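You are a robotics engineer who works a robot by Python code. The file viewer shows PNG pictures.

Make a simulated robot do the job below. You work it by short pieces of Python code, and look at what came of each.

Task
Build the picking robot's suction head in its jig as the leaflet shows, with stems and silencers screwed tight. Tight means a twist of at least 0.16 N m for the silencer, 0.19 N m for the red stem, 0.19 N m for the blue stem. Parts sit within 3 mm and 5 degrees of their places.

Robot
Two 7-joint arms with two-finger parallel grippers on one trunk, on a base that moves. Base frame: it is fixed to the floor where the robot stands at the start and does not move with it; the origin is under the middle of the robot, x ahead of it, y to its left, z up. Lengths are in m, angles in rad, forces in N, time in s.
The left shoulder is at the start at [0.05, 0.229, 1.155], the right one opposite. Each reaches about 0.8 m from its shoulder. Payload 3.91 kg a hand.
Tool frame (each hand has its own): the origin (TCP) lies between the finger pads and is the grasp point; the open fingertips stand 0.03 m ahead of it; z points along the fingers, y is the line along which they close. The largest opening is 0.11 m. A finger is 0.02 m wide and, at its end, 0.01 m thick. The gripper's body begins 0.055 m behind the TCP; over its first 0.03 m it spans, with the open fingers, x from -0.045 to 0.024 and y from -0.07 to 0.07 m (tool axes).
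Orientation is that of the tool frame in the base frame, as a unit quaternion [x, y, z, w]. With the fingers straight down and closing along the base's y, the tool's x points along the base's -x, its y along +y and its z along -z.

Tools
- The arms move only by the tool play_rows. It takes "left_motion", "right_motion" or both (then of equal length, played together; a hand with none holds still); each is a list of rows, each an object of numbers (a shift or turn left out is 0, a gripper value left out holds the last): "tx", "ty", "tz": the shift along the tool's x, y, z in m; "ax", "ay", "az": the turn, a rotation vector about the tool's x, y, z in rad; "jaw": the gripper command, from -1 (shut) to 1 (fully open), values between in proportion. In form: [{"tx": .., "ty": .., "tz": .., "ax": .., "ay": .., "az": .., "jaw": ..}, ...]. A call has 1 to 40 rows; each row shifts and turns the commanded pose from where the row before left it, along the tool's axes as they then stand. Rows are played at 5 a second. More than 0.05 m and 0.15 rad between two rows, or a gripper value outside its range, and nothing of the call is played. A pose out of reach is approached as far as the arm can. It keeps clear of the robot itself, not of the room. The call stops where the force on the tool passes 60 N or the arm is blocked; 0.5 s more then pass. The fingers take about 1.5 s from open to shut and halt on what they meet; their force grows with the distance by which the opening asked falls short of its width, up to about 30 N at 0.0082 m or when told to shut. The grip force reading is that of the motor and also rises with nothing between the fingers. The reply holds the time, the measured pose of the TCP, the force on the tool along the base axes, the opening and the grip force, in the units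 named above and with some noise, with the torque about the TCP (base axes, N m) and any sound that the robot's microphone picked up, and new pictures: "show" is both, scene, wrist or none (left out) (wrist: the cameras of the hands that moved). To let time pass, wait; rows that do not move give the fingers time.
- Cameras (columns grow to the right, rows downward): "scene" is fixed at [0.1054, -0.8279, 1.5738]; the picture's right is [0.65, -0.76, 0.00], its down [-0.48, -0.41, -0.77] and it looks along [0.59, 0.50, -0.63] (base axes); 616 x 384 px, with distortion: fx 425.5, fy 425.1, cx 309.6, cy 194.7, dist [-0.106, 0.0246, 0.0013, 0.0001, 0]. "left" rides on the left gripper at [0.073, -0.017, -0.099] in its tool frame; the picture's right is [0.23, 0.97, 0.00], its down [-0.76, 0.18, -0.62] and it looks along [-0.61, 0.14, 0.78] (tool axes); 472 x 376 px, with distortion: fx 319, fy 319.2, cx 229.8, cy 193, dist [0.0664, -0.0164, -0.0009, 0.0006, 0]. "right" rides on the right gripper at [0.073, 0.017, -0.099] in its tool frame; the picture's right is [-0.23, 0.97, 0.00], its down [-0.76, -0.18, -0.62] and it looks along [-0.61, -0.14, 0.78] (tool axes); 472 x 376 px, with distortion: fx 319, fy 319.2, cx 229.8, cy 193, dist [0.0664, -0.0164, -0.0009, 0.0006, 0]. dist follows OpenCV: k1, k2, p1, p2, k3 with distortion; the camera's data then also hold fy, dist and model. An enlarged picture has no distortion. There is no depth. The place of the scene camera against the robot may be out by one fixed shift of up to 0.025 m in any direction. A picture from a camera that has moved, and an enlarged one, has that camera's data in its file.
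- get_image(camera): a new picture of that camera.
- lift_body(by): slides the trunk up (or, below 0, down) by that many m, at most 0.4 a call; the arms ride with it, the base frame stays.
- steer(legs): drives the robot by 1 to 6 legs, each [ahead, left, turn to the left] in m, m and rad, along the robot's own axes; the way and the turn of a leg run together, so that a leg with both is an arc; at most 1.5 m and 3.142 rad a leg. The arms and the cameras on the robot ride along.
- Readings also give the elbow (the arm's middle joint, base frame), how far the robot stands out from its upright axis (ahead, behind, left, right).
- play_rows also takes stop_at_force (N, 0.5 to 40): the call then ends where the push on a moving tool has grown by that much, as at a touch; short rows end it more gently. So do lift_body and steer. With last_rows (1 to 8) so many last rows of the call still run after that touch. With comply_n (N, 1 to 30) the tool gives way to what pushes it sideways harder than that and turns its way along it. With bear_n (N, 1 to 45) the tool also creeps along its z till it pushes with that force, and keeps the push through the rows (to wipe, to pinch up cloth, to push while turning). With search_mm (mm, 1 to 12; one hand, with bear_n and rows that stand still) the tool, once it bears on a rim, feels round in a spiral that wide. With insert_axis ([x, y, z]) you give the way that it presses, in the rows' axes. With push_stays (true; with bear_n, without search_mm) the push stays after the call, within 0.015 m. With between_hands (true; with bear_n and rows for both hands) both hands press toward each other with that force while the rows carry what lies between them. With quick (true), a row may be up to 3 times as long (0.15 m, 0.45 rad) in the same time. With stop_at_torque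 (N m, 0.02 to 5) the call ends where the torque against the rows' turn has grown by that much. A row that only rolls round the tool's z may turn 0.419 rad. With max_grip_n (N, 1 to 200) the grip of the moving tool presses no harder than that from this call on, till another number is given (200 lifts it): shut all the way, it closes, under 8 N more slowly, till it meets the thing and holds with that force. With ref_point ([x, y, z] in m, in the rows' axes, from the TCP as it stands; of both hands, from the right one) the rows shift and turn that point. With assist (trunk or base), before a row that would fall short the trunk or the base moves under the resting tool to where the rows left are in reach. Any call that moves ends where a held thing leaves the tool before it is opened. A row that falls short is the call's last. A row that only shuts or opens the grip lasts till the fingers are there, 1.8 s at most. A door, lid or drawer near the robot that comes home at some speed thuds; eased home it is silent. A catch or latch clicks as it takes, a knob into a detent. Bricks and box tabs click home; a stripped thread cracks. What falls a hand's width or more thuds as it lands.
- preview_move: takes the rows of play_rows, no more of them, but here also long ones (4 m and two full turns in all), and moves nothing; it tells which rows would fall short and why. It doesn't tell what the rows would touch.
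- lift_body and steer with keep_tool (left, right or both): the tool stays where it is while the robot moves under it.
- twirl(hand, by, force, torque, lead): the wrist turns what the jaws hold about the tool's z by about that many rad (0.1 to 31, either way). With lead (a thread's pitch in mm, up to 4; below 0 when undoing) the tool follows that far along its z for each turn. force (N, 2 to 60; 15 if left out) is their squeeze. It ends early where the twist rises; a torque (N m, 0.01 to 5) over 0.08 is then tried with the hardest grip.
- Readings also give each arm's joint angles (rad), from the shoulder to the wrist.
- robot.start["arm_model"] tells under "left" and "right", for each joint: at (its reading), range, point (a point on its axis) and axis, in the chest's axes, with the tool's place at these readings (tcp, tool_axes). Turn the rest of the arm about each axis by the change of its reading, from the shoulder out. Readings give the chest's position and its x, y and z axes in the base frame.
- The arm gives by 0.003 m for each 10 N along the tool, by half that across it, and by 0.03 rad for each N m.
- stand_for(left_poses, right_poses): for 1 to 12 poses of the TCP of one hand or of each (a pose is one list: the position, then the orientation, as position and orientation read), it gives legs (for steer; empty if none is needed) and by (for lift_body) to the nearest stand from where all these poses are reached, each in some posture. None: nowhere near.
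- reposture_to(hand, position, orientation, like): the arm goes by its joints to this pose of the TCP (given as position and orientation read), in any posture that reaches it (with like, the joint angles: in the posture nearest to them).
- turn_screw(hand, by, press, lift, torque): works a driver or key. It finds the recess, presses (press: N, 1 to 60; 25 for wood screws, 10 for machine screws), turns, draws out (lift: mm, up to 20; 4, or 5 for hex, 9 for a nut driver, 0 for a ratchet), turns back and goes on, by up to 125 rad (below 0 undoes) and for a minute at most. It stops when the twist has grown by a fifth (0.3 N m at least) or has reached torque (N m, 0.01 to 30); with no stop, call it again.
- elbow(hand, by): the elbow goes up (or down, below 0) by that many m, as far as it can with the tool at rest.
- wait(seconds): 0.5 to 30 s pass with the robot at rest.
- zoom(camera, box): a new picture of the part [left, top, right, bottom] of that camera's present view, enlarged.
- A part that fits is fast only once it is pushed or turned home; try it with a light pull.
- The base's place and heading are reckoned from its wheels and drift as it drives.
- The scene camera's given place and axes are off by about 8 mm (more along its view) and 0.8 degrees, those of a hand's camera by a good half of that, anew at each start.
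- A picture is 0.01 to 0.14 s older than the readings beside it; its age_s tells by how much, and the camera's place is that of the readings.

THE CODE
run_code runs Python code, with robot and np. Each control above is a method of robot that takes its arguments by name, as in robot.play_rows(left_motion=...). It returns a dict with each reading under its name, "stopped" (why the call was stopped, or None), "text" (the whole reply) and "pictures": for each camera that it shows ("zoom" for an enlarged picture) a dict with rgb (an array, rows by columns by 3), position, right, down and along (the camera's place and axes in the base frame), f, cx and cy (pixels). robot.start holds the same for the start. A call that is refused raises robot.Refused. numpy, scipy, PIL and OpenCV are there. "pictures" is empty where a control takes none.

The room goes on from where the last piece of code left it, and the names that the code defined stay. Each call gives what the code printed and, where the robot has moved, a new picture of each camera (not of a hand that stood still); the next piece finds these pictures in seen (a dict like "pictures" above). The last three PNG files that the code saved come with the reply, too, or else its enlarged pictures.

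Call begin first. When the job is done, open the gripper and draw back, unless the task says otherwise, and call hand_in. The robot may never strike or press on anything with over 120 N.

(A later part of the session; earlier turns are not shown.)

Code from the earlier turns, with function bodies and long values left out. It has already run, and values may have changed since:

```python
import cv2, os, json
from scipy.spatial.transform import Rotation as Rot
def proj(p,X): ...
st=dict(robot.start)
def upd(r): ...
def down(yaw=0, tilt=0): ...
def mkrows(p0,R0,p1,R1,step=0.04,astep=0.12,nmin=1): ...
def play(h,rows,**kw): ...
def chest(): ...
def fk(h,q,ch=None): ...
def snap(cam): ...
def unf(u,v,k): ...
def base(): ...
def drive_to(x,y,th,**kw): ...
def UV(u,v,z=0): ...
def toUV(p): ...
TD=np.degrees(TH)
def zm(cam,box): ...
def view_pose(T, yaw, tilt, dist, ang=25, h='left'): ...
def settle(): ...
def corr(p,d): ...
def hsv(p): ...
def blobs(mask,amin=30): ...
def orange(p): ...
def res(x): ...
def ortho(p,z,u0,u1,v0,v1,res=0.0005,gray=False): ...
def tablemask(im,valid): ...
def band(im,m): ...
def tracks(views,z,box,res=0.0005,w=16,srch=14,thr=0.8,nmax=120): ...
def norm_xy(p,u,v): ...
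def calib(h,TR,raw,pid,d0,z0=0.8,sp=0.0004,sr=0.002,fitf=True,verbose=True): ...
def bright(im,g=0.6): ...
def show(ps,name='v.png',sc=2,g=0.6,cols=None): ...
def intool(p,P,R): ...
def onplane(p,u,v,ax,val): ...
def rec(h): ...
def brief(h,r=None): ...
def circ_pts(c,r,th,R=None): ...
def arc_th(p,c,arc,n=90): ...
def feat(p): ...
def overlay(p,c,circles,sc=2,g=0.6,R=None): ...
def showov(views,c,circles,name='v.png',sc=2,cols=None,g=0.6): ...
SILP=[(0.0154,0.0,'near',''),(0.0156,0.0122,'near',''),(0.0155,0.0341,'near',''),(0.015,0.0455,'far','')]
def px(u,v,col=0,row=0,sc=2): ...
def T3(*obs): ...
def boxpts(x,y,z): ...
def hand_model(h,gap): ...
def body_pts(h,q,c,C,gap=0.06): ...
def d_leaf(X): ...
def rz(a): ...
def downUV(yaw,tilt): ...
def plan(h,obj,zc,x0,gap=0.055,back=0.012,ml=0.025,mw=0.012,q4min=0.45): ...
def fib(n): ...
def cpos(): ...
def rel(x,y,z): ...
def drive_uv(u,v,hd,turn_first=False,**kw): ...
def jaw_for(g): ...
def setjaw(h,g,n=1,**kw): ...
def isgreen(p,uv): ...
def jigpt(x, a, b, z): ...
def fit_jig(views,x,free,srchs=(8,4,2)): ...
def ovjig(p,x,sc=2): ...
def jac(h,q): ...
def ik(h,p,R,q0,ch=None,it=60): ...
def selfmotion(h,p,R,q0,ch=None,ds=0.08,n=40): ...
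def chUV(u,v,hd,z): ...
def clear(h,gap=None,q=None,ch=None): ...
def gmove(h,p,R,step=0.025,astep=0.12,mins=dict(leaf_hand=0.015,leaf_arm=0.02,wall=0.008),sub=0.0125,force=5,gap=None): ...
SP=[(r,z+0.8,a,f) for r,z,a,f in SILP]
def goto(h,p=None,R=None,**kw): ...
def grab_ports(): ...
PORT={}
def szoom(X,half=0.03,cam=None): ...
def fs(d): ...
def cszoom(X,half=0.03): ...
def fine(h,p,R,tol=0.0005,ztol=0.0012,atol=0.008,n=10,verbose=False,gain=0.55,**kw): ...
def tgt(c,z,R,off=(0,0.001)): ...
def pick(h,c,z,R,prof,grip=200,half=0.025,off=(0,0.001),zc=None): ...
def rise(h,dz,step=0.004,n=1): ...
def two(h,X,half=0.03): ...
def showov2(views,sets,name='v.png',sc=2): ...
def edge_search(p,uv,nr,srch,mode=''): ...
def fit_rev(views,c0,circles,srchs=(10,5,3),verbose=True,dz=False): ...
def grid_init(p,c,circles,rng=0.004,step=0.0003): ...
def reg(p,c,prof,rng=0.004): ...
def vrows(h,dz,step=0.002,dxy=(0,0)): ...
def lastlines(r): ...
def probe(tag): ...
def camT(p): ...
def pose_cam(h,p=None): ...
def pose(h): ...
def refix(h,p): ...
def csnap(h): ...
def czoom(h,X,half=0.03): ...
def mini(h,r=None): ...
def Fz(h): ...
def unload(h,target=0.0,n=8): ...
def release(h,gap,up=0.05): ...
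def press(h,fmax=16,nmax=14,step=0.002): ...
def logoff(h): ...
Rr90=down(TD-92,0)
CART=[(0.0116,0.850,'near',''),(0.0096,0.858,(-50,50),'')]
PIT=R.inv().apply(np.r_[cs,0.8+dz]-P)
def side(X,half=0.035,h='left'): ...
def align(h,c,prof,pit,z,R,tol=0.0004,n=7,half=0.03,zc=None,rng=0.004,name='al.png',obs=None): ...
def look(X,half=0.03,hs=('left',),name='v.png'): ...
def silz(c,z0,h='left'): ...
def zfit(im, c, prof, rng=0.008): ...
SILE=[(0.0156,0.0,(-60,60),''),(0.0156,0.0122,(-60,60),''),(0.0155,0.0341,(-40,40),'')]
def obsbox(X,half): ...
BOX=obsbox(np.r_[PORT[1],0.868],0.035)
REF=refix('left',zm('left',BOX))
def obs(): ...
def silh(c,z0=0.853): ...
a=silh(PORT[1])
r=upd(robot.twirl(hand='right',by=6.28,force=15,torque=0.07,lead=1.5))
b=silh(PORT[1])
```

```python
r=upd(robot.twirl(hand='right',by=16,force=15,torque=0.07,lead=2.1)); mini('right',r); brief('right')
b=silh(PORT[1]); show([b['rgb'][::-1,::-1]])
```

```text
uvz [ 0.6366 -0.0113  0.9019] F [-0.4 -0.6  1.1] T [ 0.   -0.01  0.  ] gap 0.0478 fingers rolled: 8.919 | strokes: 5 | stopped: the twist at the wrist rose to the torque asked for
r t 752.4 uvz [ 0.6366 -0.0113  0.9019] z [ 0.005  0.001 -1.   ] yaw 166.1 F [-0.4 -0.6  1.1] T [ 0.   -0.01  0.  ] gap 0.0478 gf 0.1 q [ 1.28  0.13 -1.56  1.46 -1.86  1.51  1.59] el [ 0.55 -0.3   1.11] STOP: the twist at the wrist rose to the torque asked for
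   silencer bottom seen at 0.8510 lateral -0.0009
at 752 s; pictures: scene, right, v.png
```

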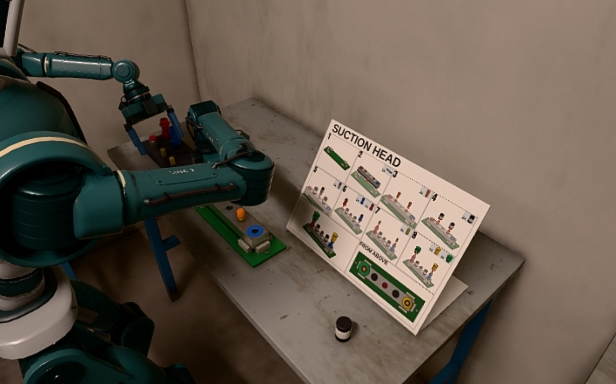

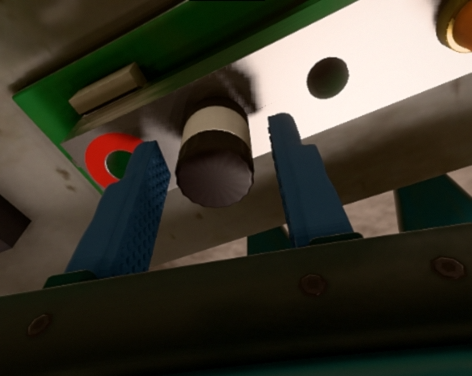

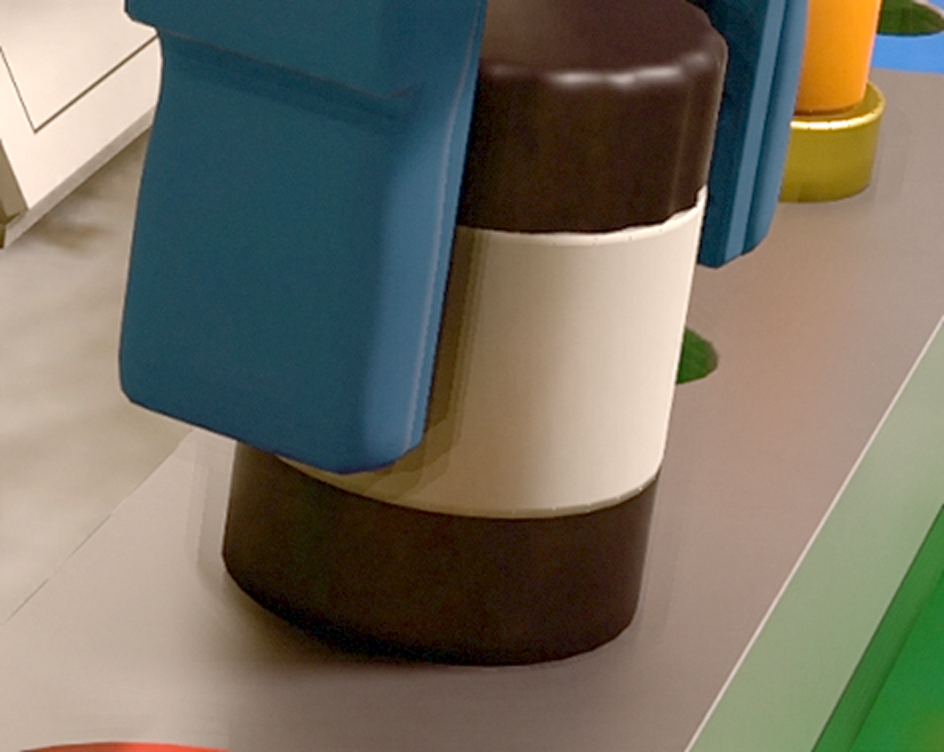

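```python
def tq(h,n=6):
    T=[];F=[];hd=[]
    for i in range(n):
        r=upd(robot.wait(seconds=0.5)); T.append(st[h+'_torque'][2]); F.append(st[h+'_ft_force'])
        if 'heard' in r['text']: hd.append(lastlines(r))
    return np.mean(T),np.std(T),toUV(np.mean(F,0)),hd
def yawof(h):
    y=pose(h)[1].apply([0,1,0]); return np.arctan2(-y[0],y[1])
play('right',[{'az':-0.3}]*4+[{}])
T0=tq('right',10); print('open',T0)
play('right',[{'jaw':-1}],max_grip_n=200); print('shut',tq('right'),st['right_finger_gap'],st['right_finger_force'])
y0=yawof('right')
for i in range(8):
    r=play('right',[{'az':0.015}]*2); t=tq('right',5); print('%.3f rad'%(y0-yawof('right')),'T %.3f sd %.3f'%(t[0]-T0[0],t[1]),t[2].round(1),t[3],lastlines(r))
    if t[0]-T0[0]>0.17: break
```

```text
open (np.float64(0.0019999999999999996), np.float64(0.018867962264113206), array([ 0.2019,  0.1328, -0.04  ]), [])
shut (np.float64(0.03833333333333333), np.float64(0.045246239868327424), array([-1.3642,  0.8496,  0.2167]), []) 0.0305 29.8
0.023 rad T 0.158 sd 0.021 [ 0.4  0.3 -0.1] [] 
0.053 rad T 0.158 sd 0.013 [ 0.4  0.3 -0.1] [] 
0.086 rad T 0.198 sd 0.026 [-0.1  0.1  0.5] []
at 772 s; pictures: scene, right
```

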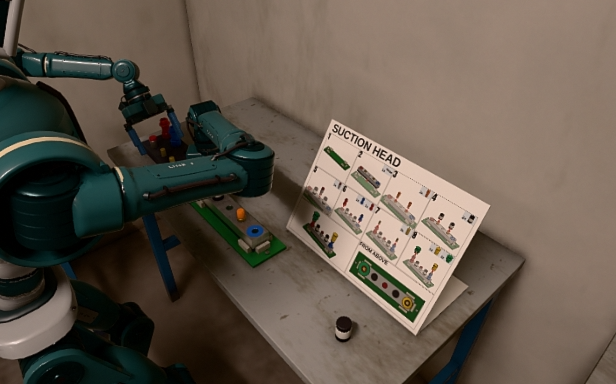

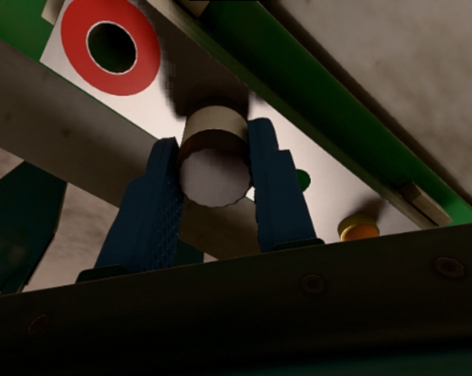

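```python
def tighten(h,goal,T0,nmax=20,step=0.015):
    y0=yawof(h)
    for i in range(nmax):
        r=play(h,[{'az':step}]*2); t=tq(h,6); T=t[0]-T0
        print('%.3f rad'%((y0-yawof(h)+np.pi)%(2*np.pi)-np.pi),'T %.3f sd %.3f'%(T,t[1]),t[2].round(1),t[3],lastlines(r))
        if T>goal or t[3] or 'heard' in r['text']: break
    t=tq(h,12); print('final T %.3f'%(t[0]-T0)); return t[0]-T0
TS1=tighten('right',0.225,T0[0],nmax=5)
b=silh(PORT[1]); show([b['rgb'][::-1,::-1]])
```

```text
0.033 rad T 0.176 sd 0.041 [0.3 0.  0.2] [] 
0.064 rad T 0.156 sd 0.059 [ 0.2  0.5 -0. ] [] 
0.086 rad T 0.211 sd 0.038 [0.2 0.  0.2] [] 
0.120 rad T 0.213 sd 0.050 [ 0.   0.1 -0. ] [] 
0.147 rad T 0.205 sd 0.045 [0.4 0.2 0.2] [] 
final T 0.155
   silencer bottom seen at 0.8509 lateral -0.0012
at 796 s; pictures: scene, right, v.png
```

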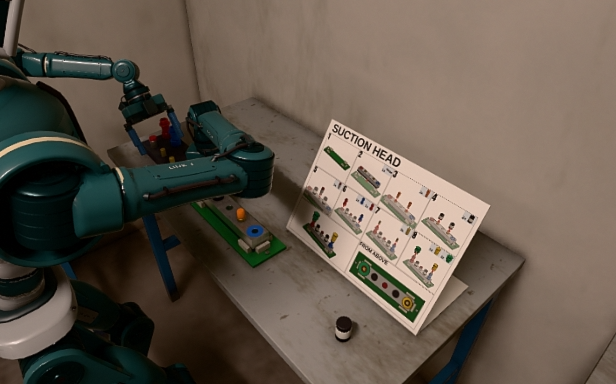

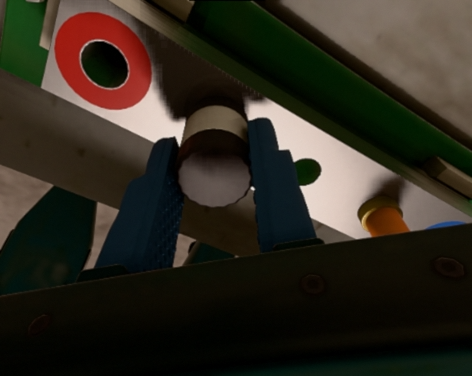

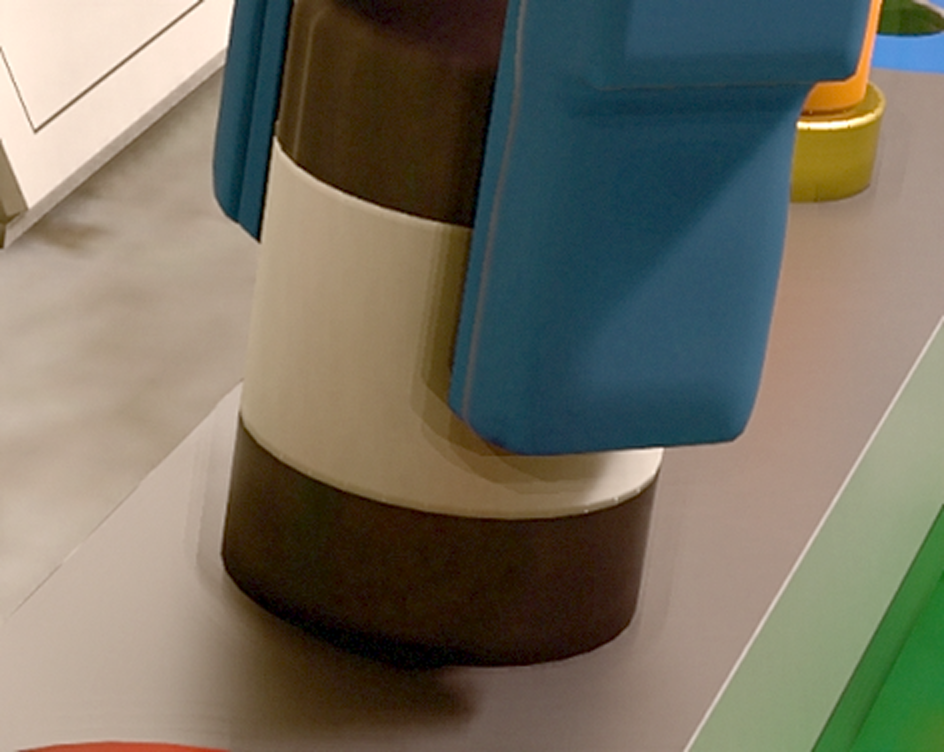

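```python
P,R=pose('right'); f=csnap('right'); u,v=proj(f,np.r_[PORT[1],0.893]); HB=[u-50,v-40,u+50,v+40]
i0=zm('right',HB)
r=play('right',[{'az':0.025}]*4,stop_at_torque=0.12); print(st['right_torque'],lastlines(r))
i1=zm('right',HB)
for i in range(8): upd(robot.wait(seconds=0.5)); print(st['clock'],st['right_torque'],st['right_joint angles'][6],st['right_finger_gap'],st['right_finger_force'])
i2=zm('right',HB); show([i0,i1,i2],cols=2,g=0.5)
```

```text
[0.01, -0.01, -0.26] stopped in row 2 (right hand): the torque grew by the amount asked; the commanded pose is now the measured one
797.5 [0.05, -0.02, -0.25] 0.654 0.0304 29.8
798.1 [-0.01, -0.04, -0.28] 0.654 0.0304 29.8
798.6 [0.02, -0.01, -0.31] 0.654 0.0304 29.9
799.1 [0.05, 0.0, -0.29] 0.654 0.0304 30.2
799.6 [0.02, -0.01, -0.26] 0.654 0.0304 29.5
800.1 [0.02, 0.01, -0.26] 0.654 0.0304 29.9
800.6 [-0.01, 0.02, -0.26] 0.654 0.0304 30.0
801.1 [0.02, 0.0, -0.25] 0.654 0.0304 29.7
at 801 s; pictures: scene, v.png
```

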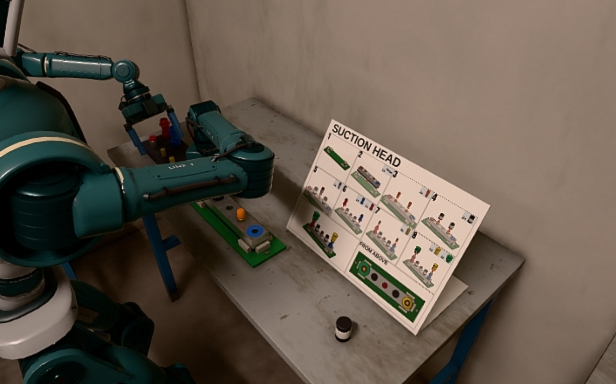

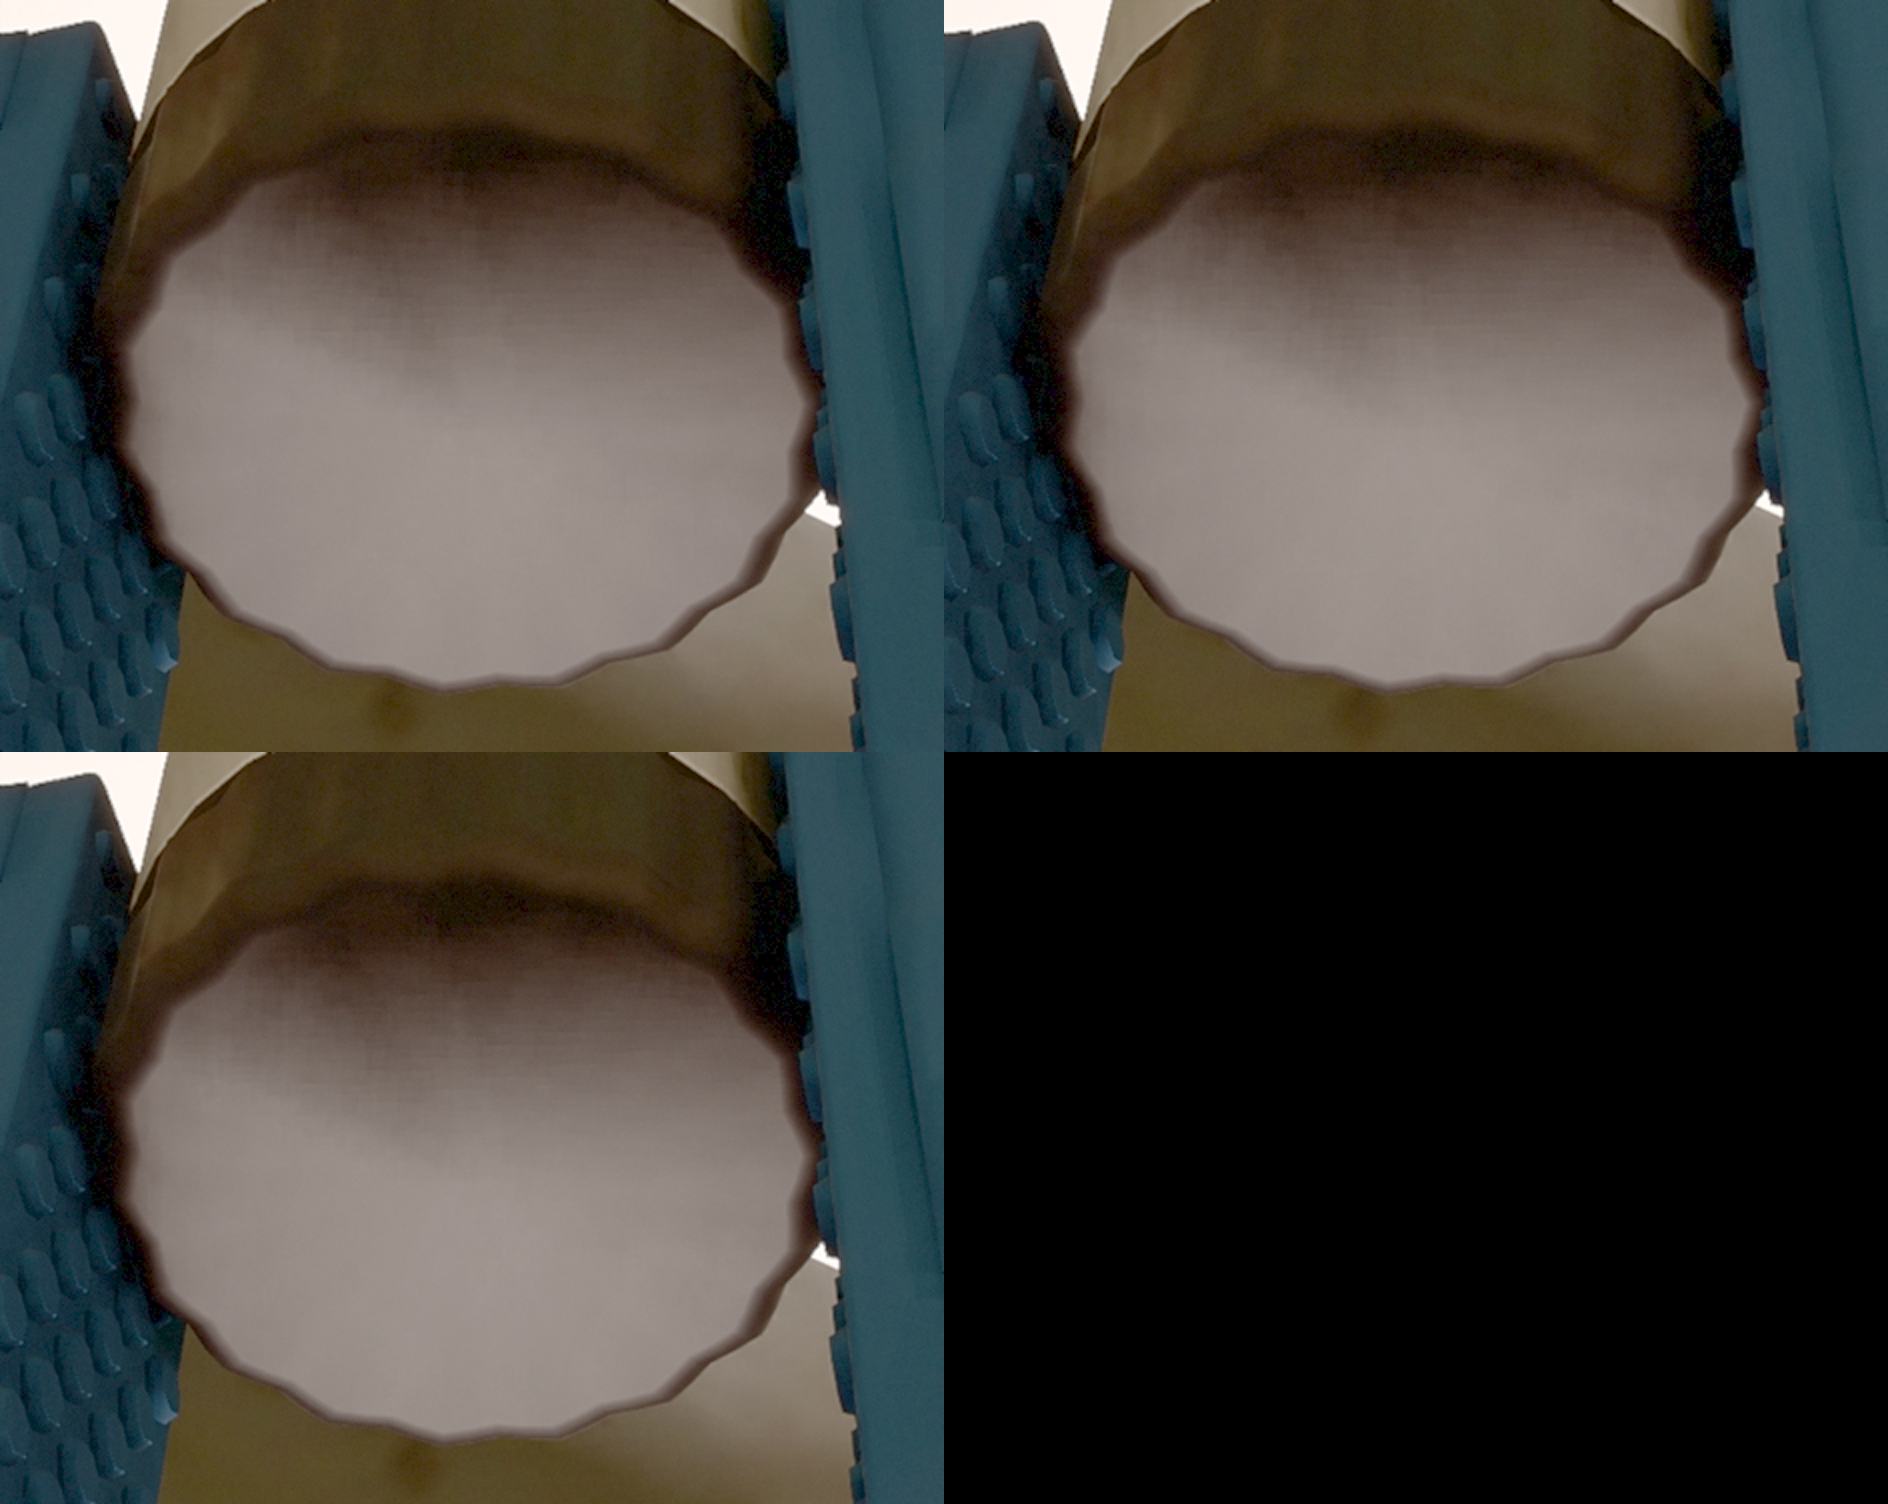

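```python
setjaw('right',0.05); print(tq('right',4)); b=silh(PORT[1])
goto('right',pose('right')[0]+[0,0,0.07],step=0.008,quiet=True,stop_at_force=5)
goto('right',UV(0.63,-0.2,0.99),Rr90,step=0.03)
S1p=UV(0.603,-0.50)
goto('right',UV(0.603,-0.49,0.97),Rr90,step=0.03,quiet=True); goto('right',UV(0.603,-0.49,0.92),Rr90,step=0.015); settle()
im=czoom('right',S1p+[0,0,0.825],0.05); c=grid_init(im,S1p,SP,0.015,0.0006); c,k=fit_rev([im],c,SP,srchs=(8,4)); showov([im],c,k)
```

```text
(np.float64(0.0075), np.float64(0.019202864369671523), array([-0.1953, -0.2076,  0.025 ]), [])
   silencer bottom seen at 0.8510 lateral -0.0012
r t 809.1 uvz [ 0.6296 -0.1999  0.9904] z [ 0.001  0.004 -1.   ] yaw -91.8 F [-0.3  0.7 -1.2] T [-0.    0.02 -0.01] gap 0.0497 gf 0.1 q [ 1.47  0.73 -1.53  1.91 -1.65  1.57 -0.36] el [ 0.5  -0.47  1.18] 
r t 812.9 uvz [ 0.6023 -0.4897  0.9191] z [-0.002 -0.009 -1.   ] yaw -92.0 F [-0.3  1.   0.4] T [-0.02  0.04  0.02] gap 0.0497 gf 0.0 q [ 1.28  1.39 -1.56  1.76 -1.68  1.32 -1.14] el [ 0.33 -0.58  1.19] 
axis uv [ 0.6034 -0.5007] circles [(0.0154, 0.8), (0.0156, 0.8122), (0.0155, 0.8341), (0.015, 0.8455)] med res 0.33
at 813 s; pictures: scene, right, v.png
```

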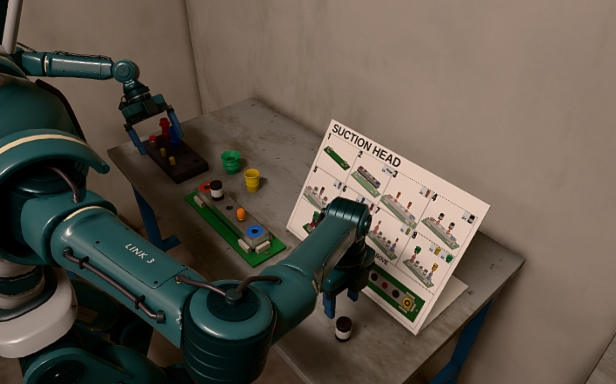

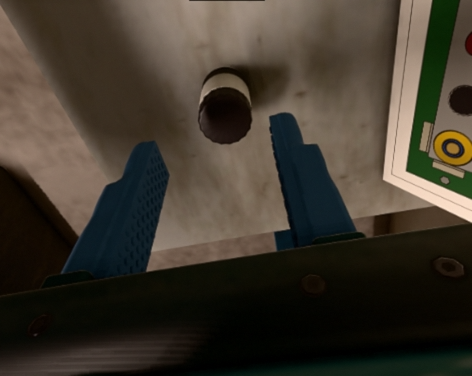

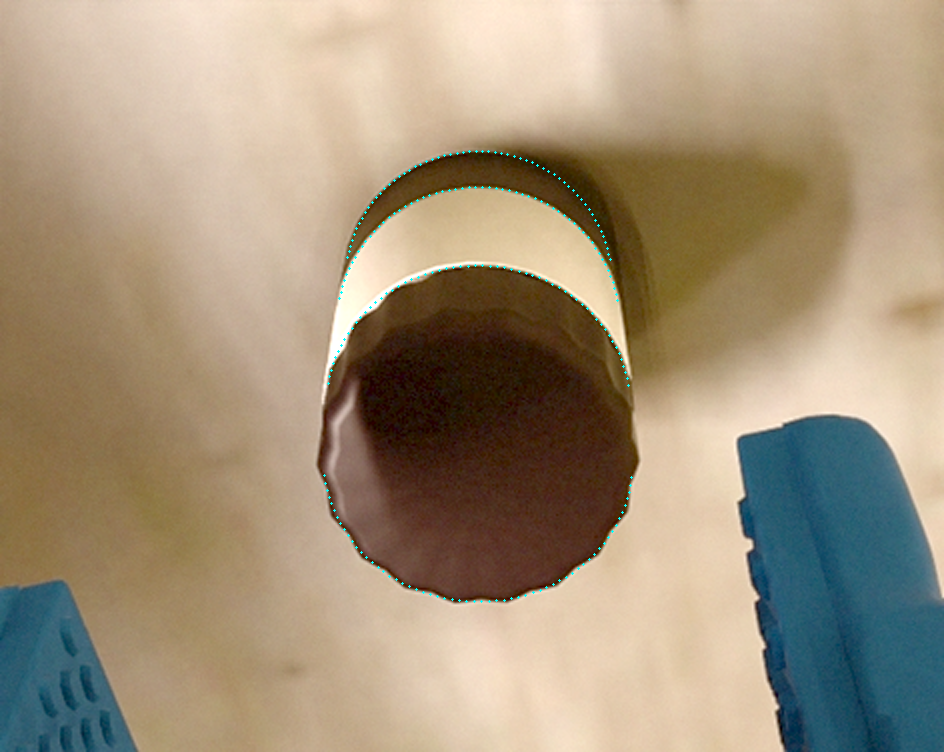

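```python
goto('right',np.r_[c,0.89],Rr90,step=0.015,quiet=True)
GS=pick('right',c,0.852,Rr90,SP[1:],half=0.035,off=(0,0))
rise('right',0.03,step=0.006)
goto('right',UV(0.603,-0.48,0.98),Rr90,step=0.02,quiet=True)
goto('left',UV(0.68,0.14,1.0),down(TD-110,-32),step=0.025,quiet=True)
goto('left',UV(0.75,0.07,0.96),down(TD-118,-32),step=0.02)
goto('right',np.r_[PORT[3],0.98],Rr90,step=0.03)
goto('right',np.r_[PORT[3],0.94],Rr90,step=0.01); settle(); P,R=pose('right')
im=czoom('right',np.r_[PORT[3],0.885],0.035)
dz=P[2]-GS[1][2]; SPh=[(r,z+dz,a,f) for r,z,a,f in SP]
cs,ks=fit_rev([im],P,SPh[:3],srchs=(12,6,3)); PIT=R.inv().apply(np.r_[cs,0.8+dz]-P); print('in tool',PIT)
c1,e=align('right',PORT[3],CART,PIT,0.936,Rr90,zc=0.875,half=0.035,obs='left')
```

```text
(5, array([ 0. , -0.4, -0.2]), array([2.2, 1. , 3.5]))
before grip, in tool [0.0009 0.0008 0.0222]
r t 820.3 uvz [ 0.6034 -0.5003  0.8522] z [ 0.002 -0.001 -1.   ] yaw -91.8 F [-0.7  0.4  0.1] T [-0.01 -0.01  0.04] gap 0.0312 gf 30.0 q [ 1.15  1.32 -1.6   1.63 -1.71  1.14 -1.19] el [ 0.34 -0.58  1.17] 
after grip, in tool [ 0.0008 -0.      0.0222]
r t 821.9 uvz [ 0.6031 -0.5006  0.8819] z [ 0.004 -0.001 -1.   ] yaw -91.8 F [0.  0.  1.1] T [-0.01 -0.   -0.01] gap 0.0312 gf 29.8 q [ 1.19  1.36 -1.57  1.68 -1.7   1.22 -1.19] el [ 0.33 -0.58  1.18] 
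l t 826.9 uvz [0.7503 0.0703 0.9598] z [-0.245 -0.471 -0.847] yaw -117.9 F [-0.4  1.1  0.3] T [ 0.   -0.01 -0.01] gap 0.1101 gf 0.1 q [ 1.31  0.44 -1.36  1.    1.88 -1.5  -1.56] el [0.53 0.3  1.14] 
r t 829.8 uvz [ 0.6336 -0.1204  0.9802] z [-0.002  0.001 -1.   ] yaw -92.3 F [0.5 1.  0.4] T [0.01 0.01 0.03] gap 0.0312 gf 30.0 q [ 1.45  0.48 -1.55  1.78 -1.68  1.56 -0.23] el [ 0.54 -0.4   1.17] 
r t 831.2 uvz [ 0.6318 -0.1234  0.9401] z [ 0.004 -0.004 -1.   ] yaw -92.0 F [ 0.2 -0.1 -0.2] T [0.04 0.04 0.01] gap 0.0312 gf 29.6 q [ 1.38  0.49 -1.59  1.77 -1.76  1.5  -0.24] el [ 0.53 -0.41  1.15] 
axis uv [ 0.6319 -0.1225] circles [(0.0154, 0.8882), (0.0156, 0.9004), (0.0155, 0.9223)] med res 0.55
in tool [ 0.0009 -0.0002  0.0522]
  port [ 0.6319 -0.1243] res 0.44 err mm [-0.4 -1.  -4.4] mrad [ 4.  3. -0.]
  port [ 0.6319 -0.1239] res 0.46 err mm [ 0.  -0.4  0.1] mrad [ 2.  3. -1.]
at 833 s; pictures: scene, right, left, pick.png, al.png
```

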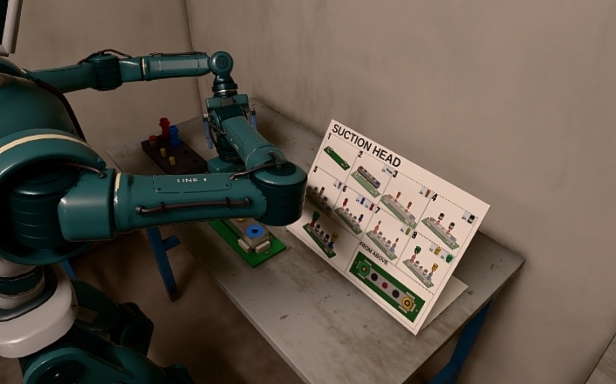

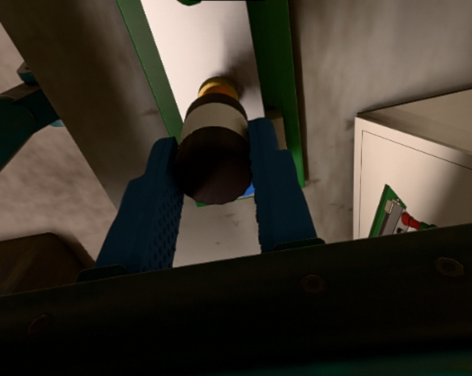

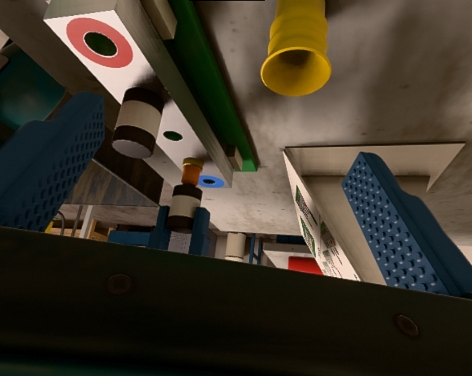

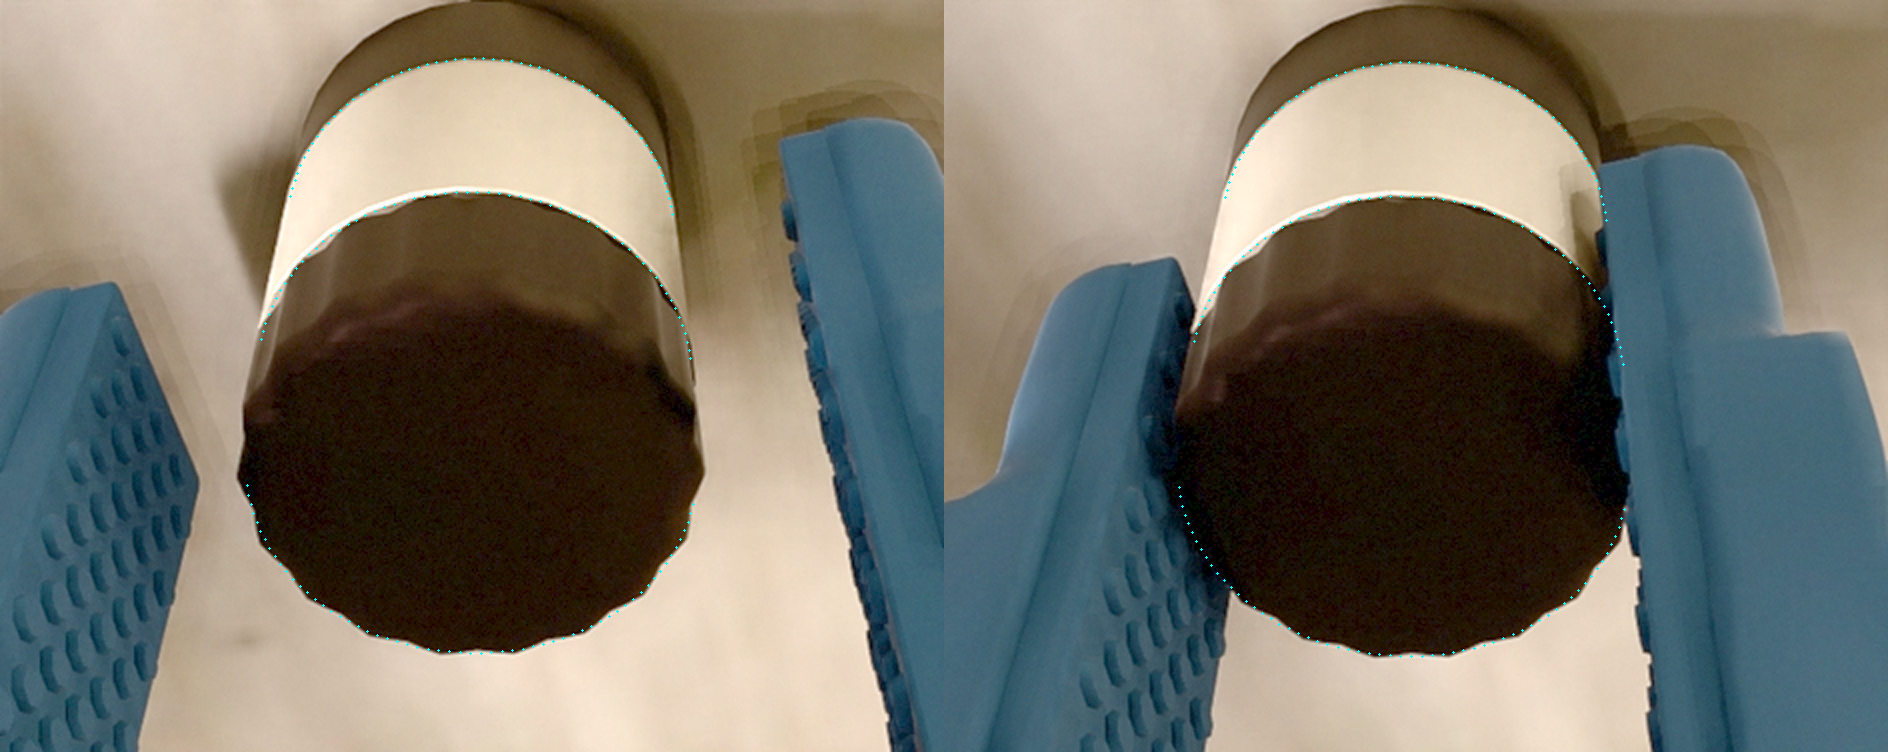

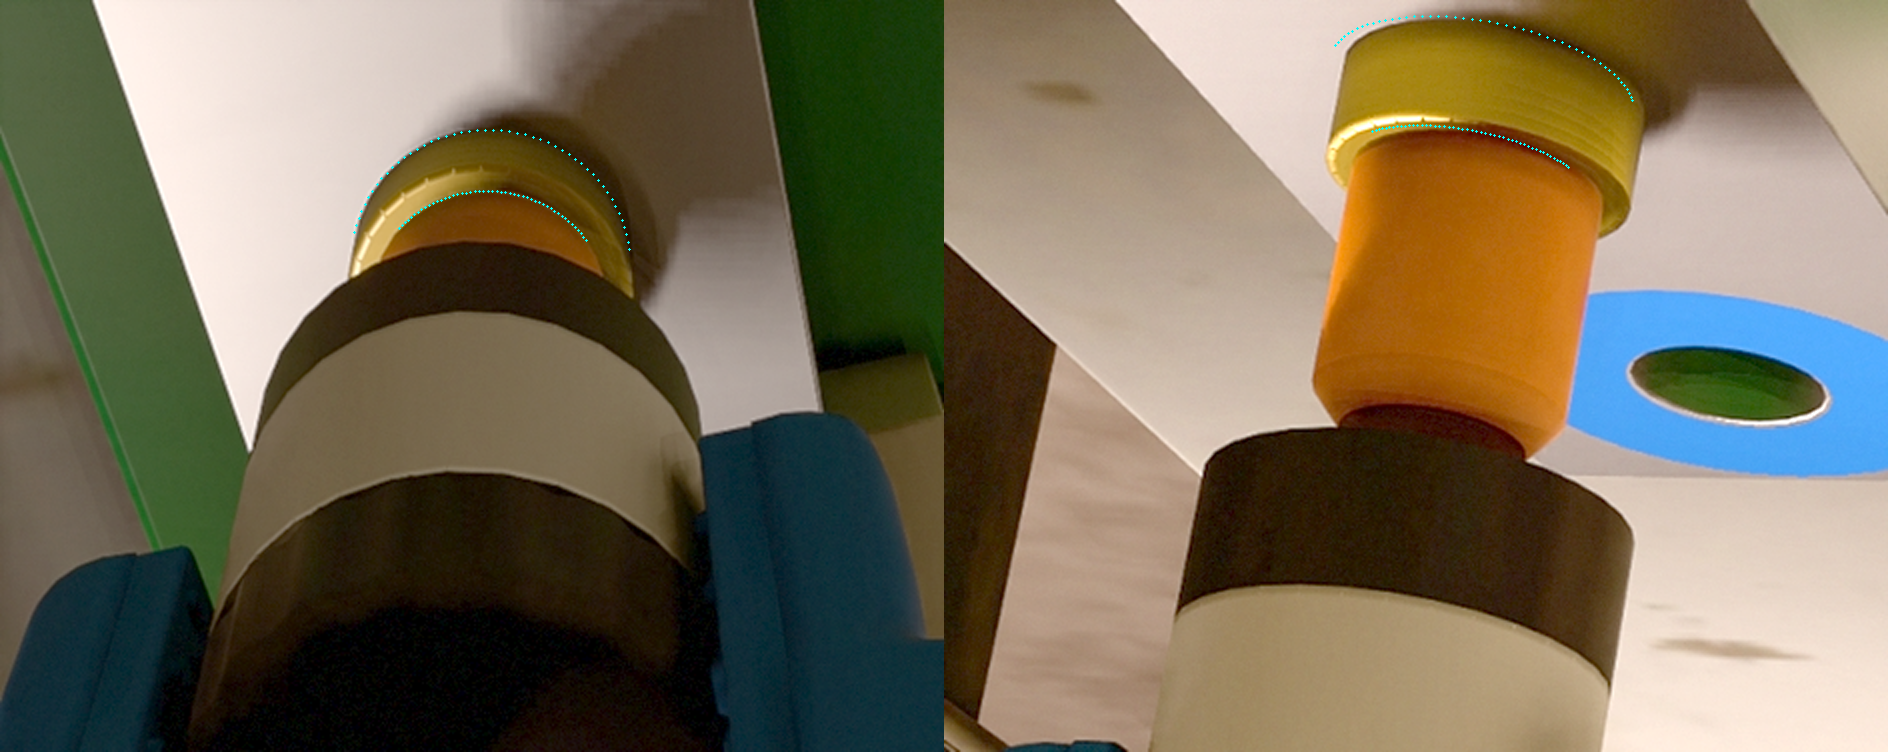

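```python
PORT[3]=UV(0.632,-0.1236)[:2]
BOX=obsbox(np.r_[PORT[3],0.868],0.035); REF=refix('left',zm('left',BOX))
r=play('right',vrows('right',0.036,0.001),stop_at_force=4); mini('right',r)
zb=(pose('right')[0]+pose('right')[1].apply(PIT))[2]; print('bottom z',zb); a=silh(PORT[3])
assert zb<0.8578
for i in range(2):
    r=play('right',[{'az':0.2}]*7,bear_n=4,stop_at_torque=0.1,ref_point=[float(PIT[0]),float(PIT[1]),0.0]); mini('right',r); b=silh(PORT[3])
brief('right')
show([a['rgb'][::-1,::-1],b['rgb'][::-1,::-1]])
```

```text
uvz [ 0.6317 -0.1239  0.908 ] F [ 1.2  1.  -0.8] T [ 0.02 -0.01  0.01] gap 0.0312 stopped in row 29 (right hand): the force on the tool changed by as much as was asked; the commanded pose now lies on the row's line, as far along as the tool got
bottom z 0.8558290026788069
   silencer bottom seen at 0.8561 lateral -0.0009
   uvz [ 0.6308 -0.1228  0.9077] F [-0.5 -0.5  2.4] T [-0.01  0.05  0.05] gap 0.0312 
   silencer bottom seen at 0.8556 lateral -0.0012
   uvz [ 0.6317 -0.1218  0.9076] F [0.5 0.2 3.1] T [0.03 0.   0.02] gap 0.0312 
   silencer bottom seen at 0.8551 lateral -0.0012
r t 843.4 uvz [ 0.6317 -0.1218  0.9076] z [-0.002 -0.002 -1.   ] yaw 107.5 F [0.5 0.2 3.1] T [0.03 0.   0.02] gap 0.0312 gf 30.1 q [ 1.11  0.46 -1.35  1.73 -1.97  1.64  2.48] el [ 0.51 -0.4   1.09]
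at 843 s; pictures: scene, right, v.png
```

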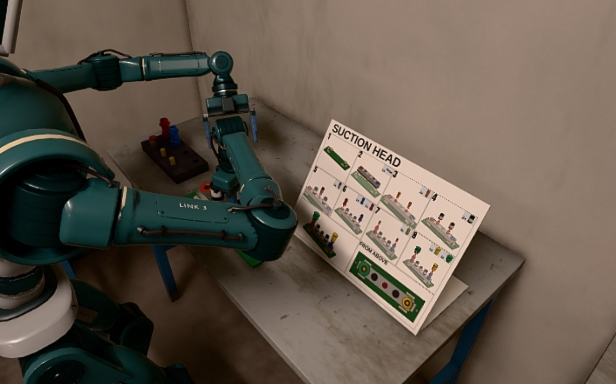

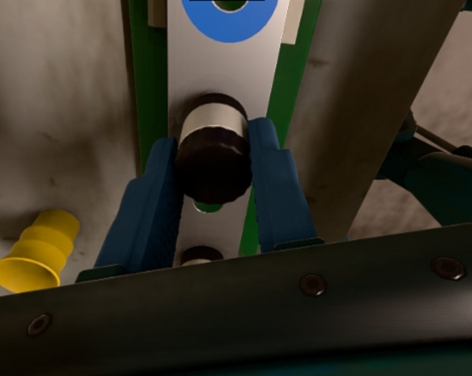

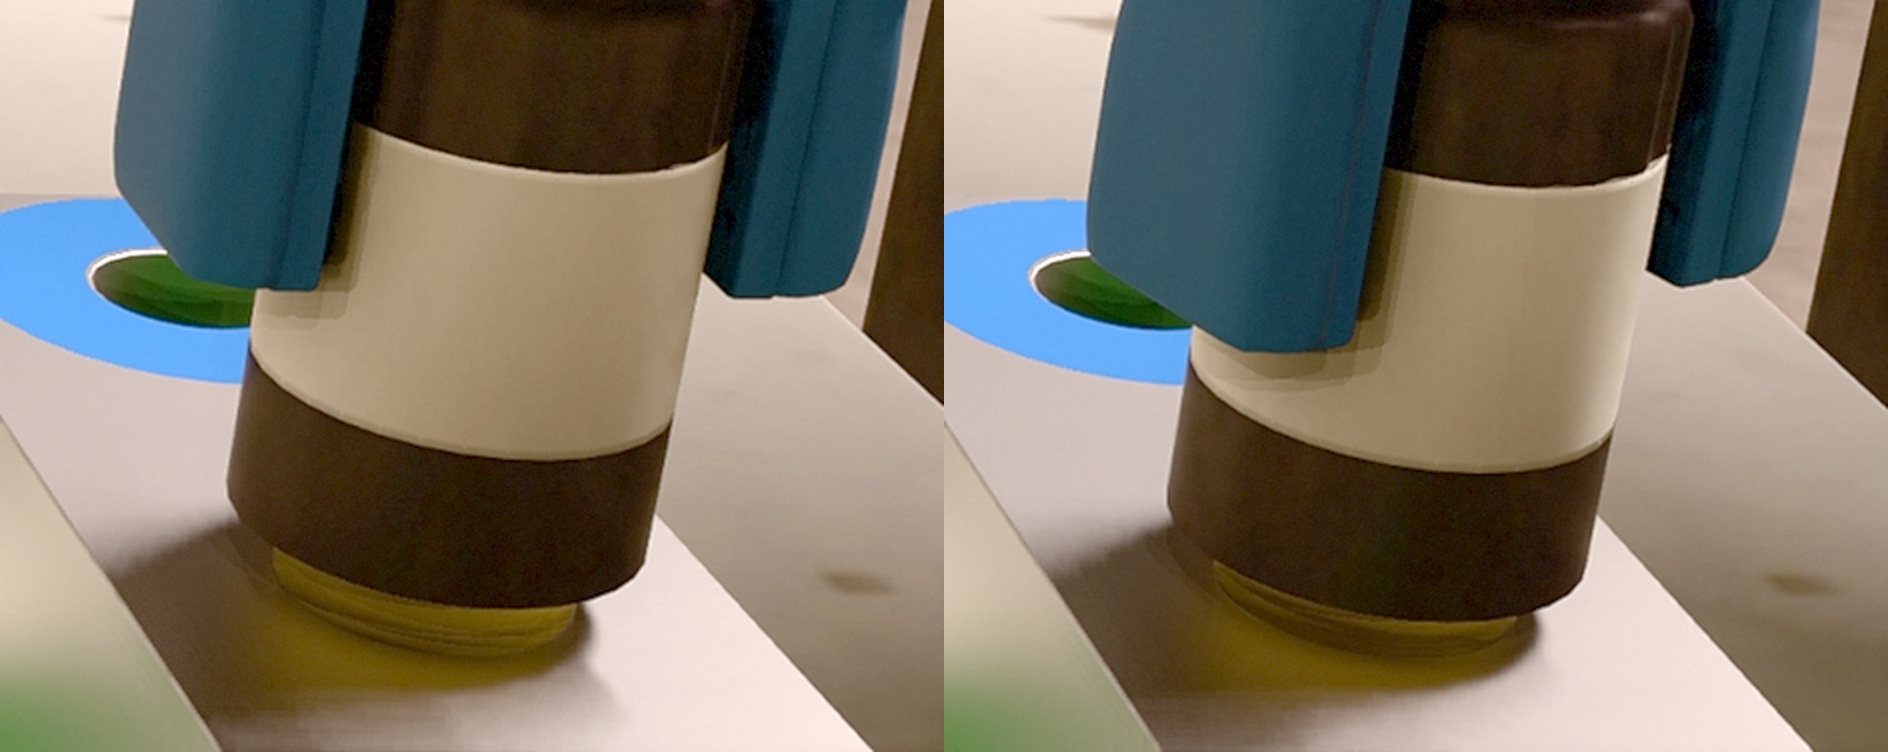

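```python
def recentre(h,c,prof,z,R=None,zc=None,half=0.035,tol=0.0005):
    R=R or Rot.from_euler('z',yawof(h))*Rot.from_quat([0,1,0,0])
    for i in range(5):
        settle(); P,Rr=pose(h); im=czoom(h,np.r_[c,zc],half); c1,_=fit_rev([im],c,prof,srchs=(14,6,3),verbose=False)
        e=np.r_[c1-(P+Rr.apply([0,0,P[2]-zc]))[:2],z-P[2]]; a=(Rr.inv()*R).as_rotvec()
        print('  axis',toUV(np.r_[c1,0])[:2],'res %.2f'%fit_rev.res,'err mm',(toUV(e)*1000).round(1),'mrad',(a*1000).round(0))
        if i==4 or (np.linalg.norm(e[:2])<tol and abs(e[2])<0.0015 and np.linalg.norm(a[:2])<0.008): break
        a=a*(0.8 if np.linalg.norm(a[:2])>0.006 else 0)*[1,1,0]
        play(h,mkrows(P,Rr,P+e*0.75,Rr*Rot.from_rotvec(a),0.005,0.05),stop_at_force=5)
    return c1
setjaw('right',0.045)
c1=recentre('right',PORT[3],[(r,z+0.8552,a,f) for r,z,a,f in SILP[1:]],0.9065,zc=0.885)
r=upd(robot.twirl(hand='right',by=20,force=15,torque=0.07,lead=2.1)); mini('right',r); brief('right')
b=silh(PORT[3]); show([b['rgb'][::-1,::-1]])
```

```text
axis [ 0.6324 -0.1231] res 0.54 err mm [ 0.4 -0.8  0. ] mrad [ 3. -1.  1.]
  axis [ 0.6319 -0.1234] res 0.45 err mm [ 1.  -0.1  0.3] mrad [ 4. -1.  1.]
  axis [ 0.6323 -0.1227] res 0.45 err mm [-0.4 -0.3  0.2] mrad [ 3. -1.  1.]
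  axis [ 0.6324 -0.1226] res 0.53 err mm [0.3 0.7 0. ] mrad [ 2. -1.  1.]
  axis [ 0.6324 -0.1232] res 0.53 err mm [ 0.3 -0.9  0.1] mrad [ 3. -1.  1.]
   uvz [ 0.6316 -0.1232  0.9012] F [-0.5  0.5 -1. ] T [-0.02  0.01 -0.01] gap 0.048 fingers rolled: 15.01 | strokes: 7 | stopped: the twist at the wrist rose to the torque asked for
r t 914.5 uvz [ 0.6316 -0.1232  0.9012] z [-0.006 -0.005 -1.   ] yaw 163.8 F [-0.5  0.5 -1. ] T [-0.02  0.01 -0.01] gap 0.048 gf 0.0 q [ 1.1   0.46 -1.35  1.72 -1.98  1.64  1.5 ] el [ 0.51 -0.4   1.08] STOP: the twist at the wrist rose to the torque asked for
   silencer bottom seen at 0.8501 lateral -0.0015
at 914 s; pictures: scene, right, v.png
```

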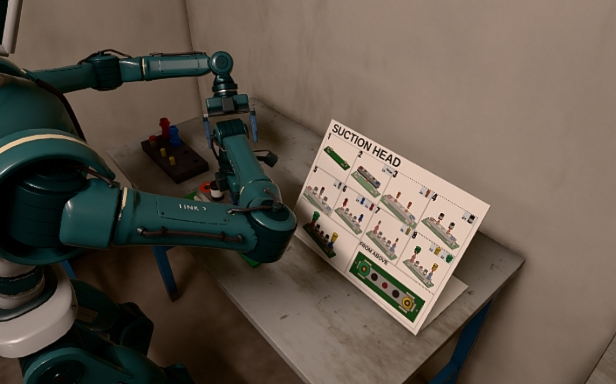

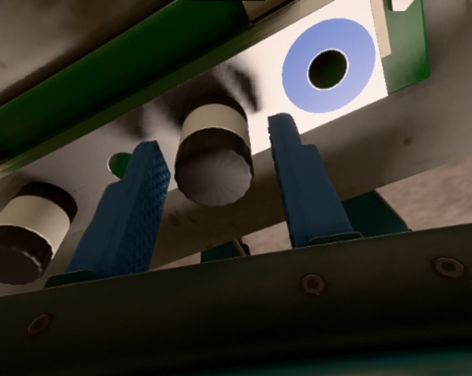

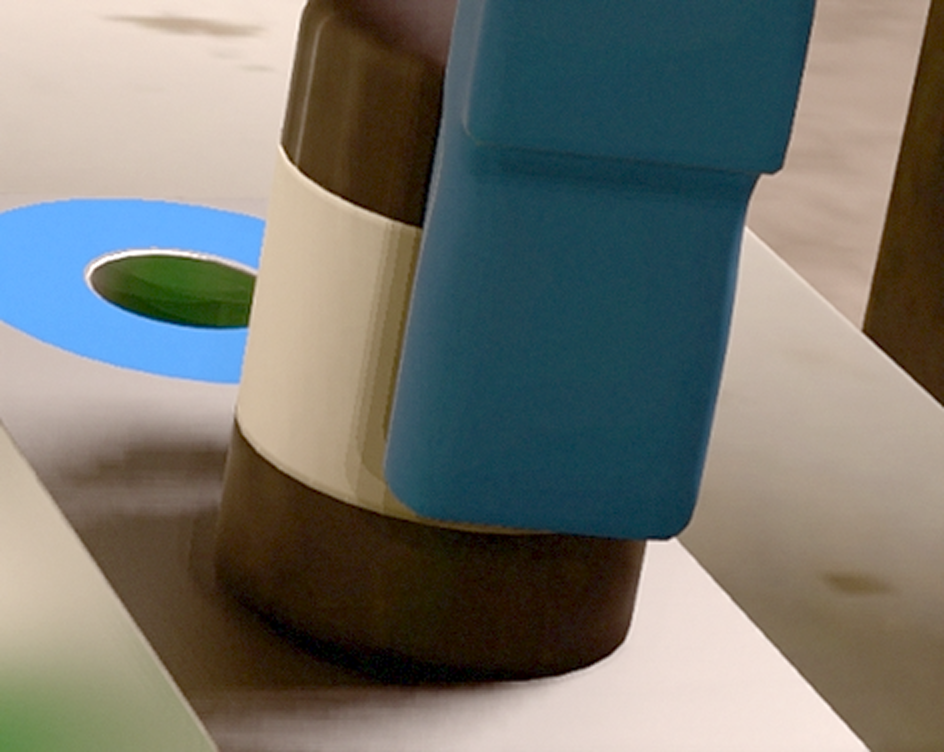

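```python
import inspect
brief('right'); brief('left')
```

```text
r t 914.5 uvz [ 0.6316 -0.1232  0.9012] z [-0.006 -0.005 -1.   ] yaw 163.8 F [-0.5  0.5 -1. ] T [-0.02  0.01 -0.01] gap 0.048 gf 0.0 q [ 1.1   0.46 -1.35  1.72 -1.98  1.64  1.5 ] el [ 0.51 -0.4   1.08] STOP: the twist at the wrist rose to the torque asked for
l t 914.5 uvz [0.7507 0.0705 0.9597] z [-0.247 -0.471 -0.847] yaw -117.8 F [0.3 0.4 0.7] T [-0.01 -0.01  0.  ] gap 0.1101 gf 0.0 q [ 1.31  0.44 -1.36  1.    1.88 -1.51 -1.56] el [0.53 0.3  1.14] STOP: the twist at the wrist rose to the torque asked for
at 914 s; pictures: none, as the robot has not moved
```

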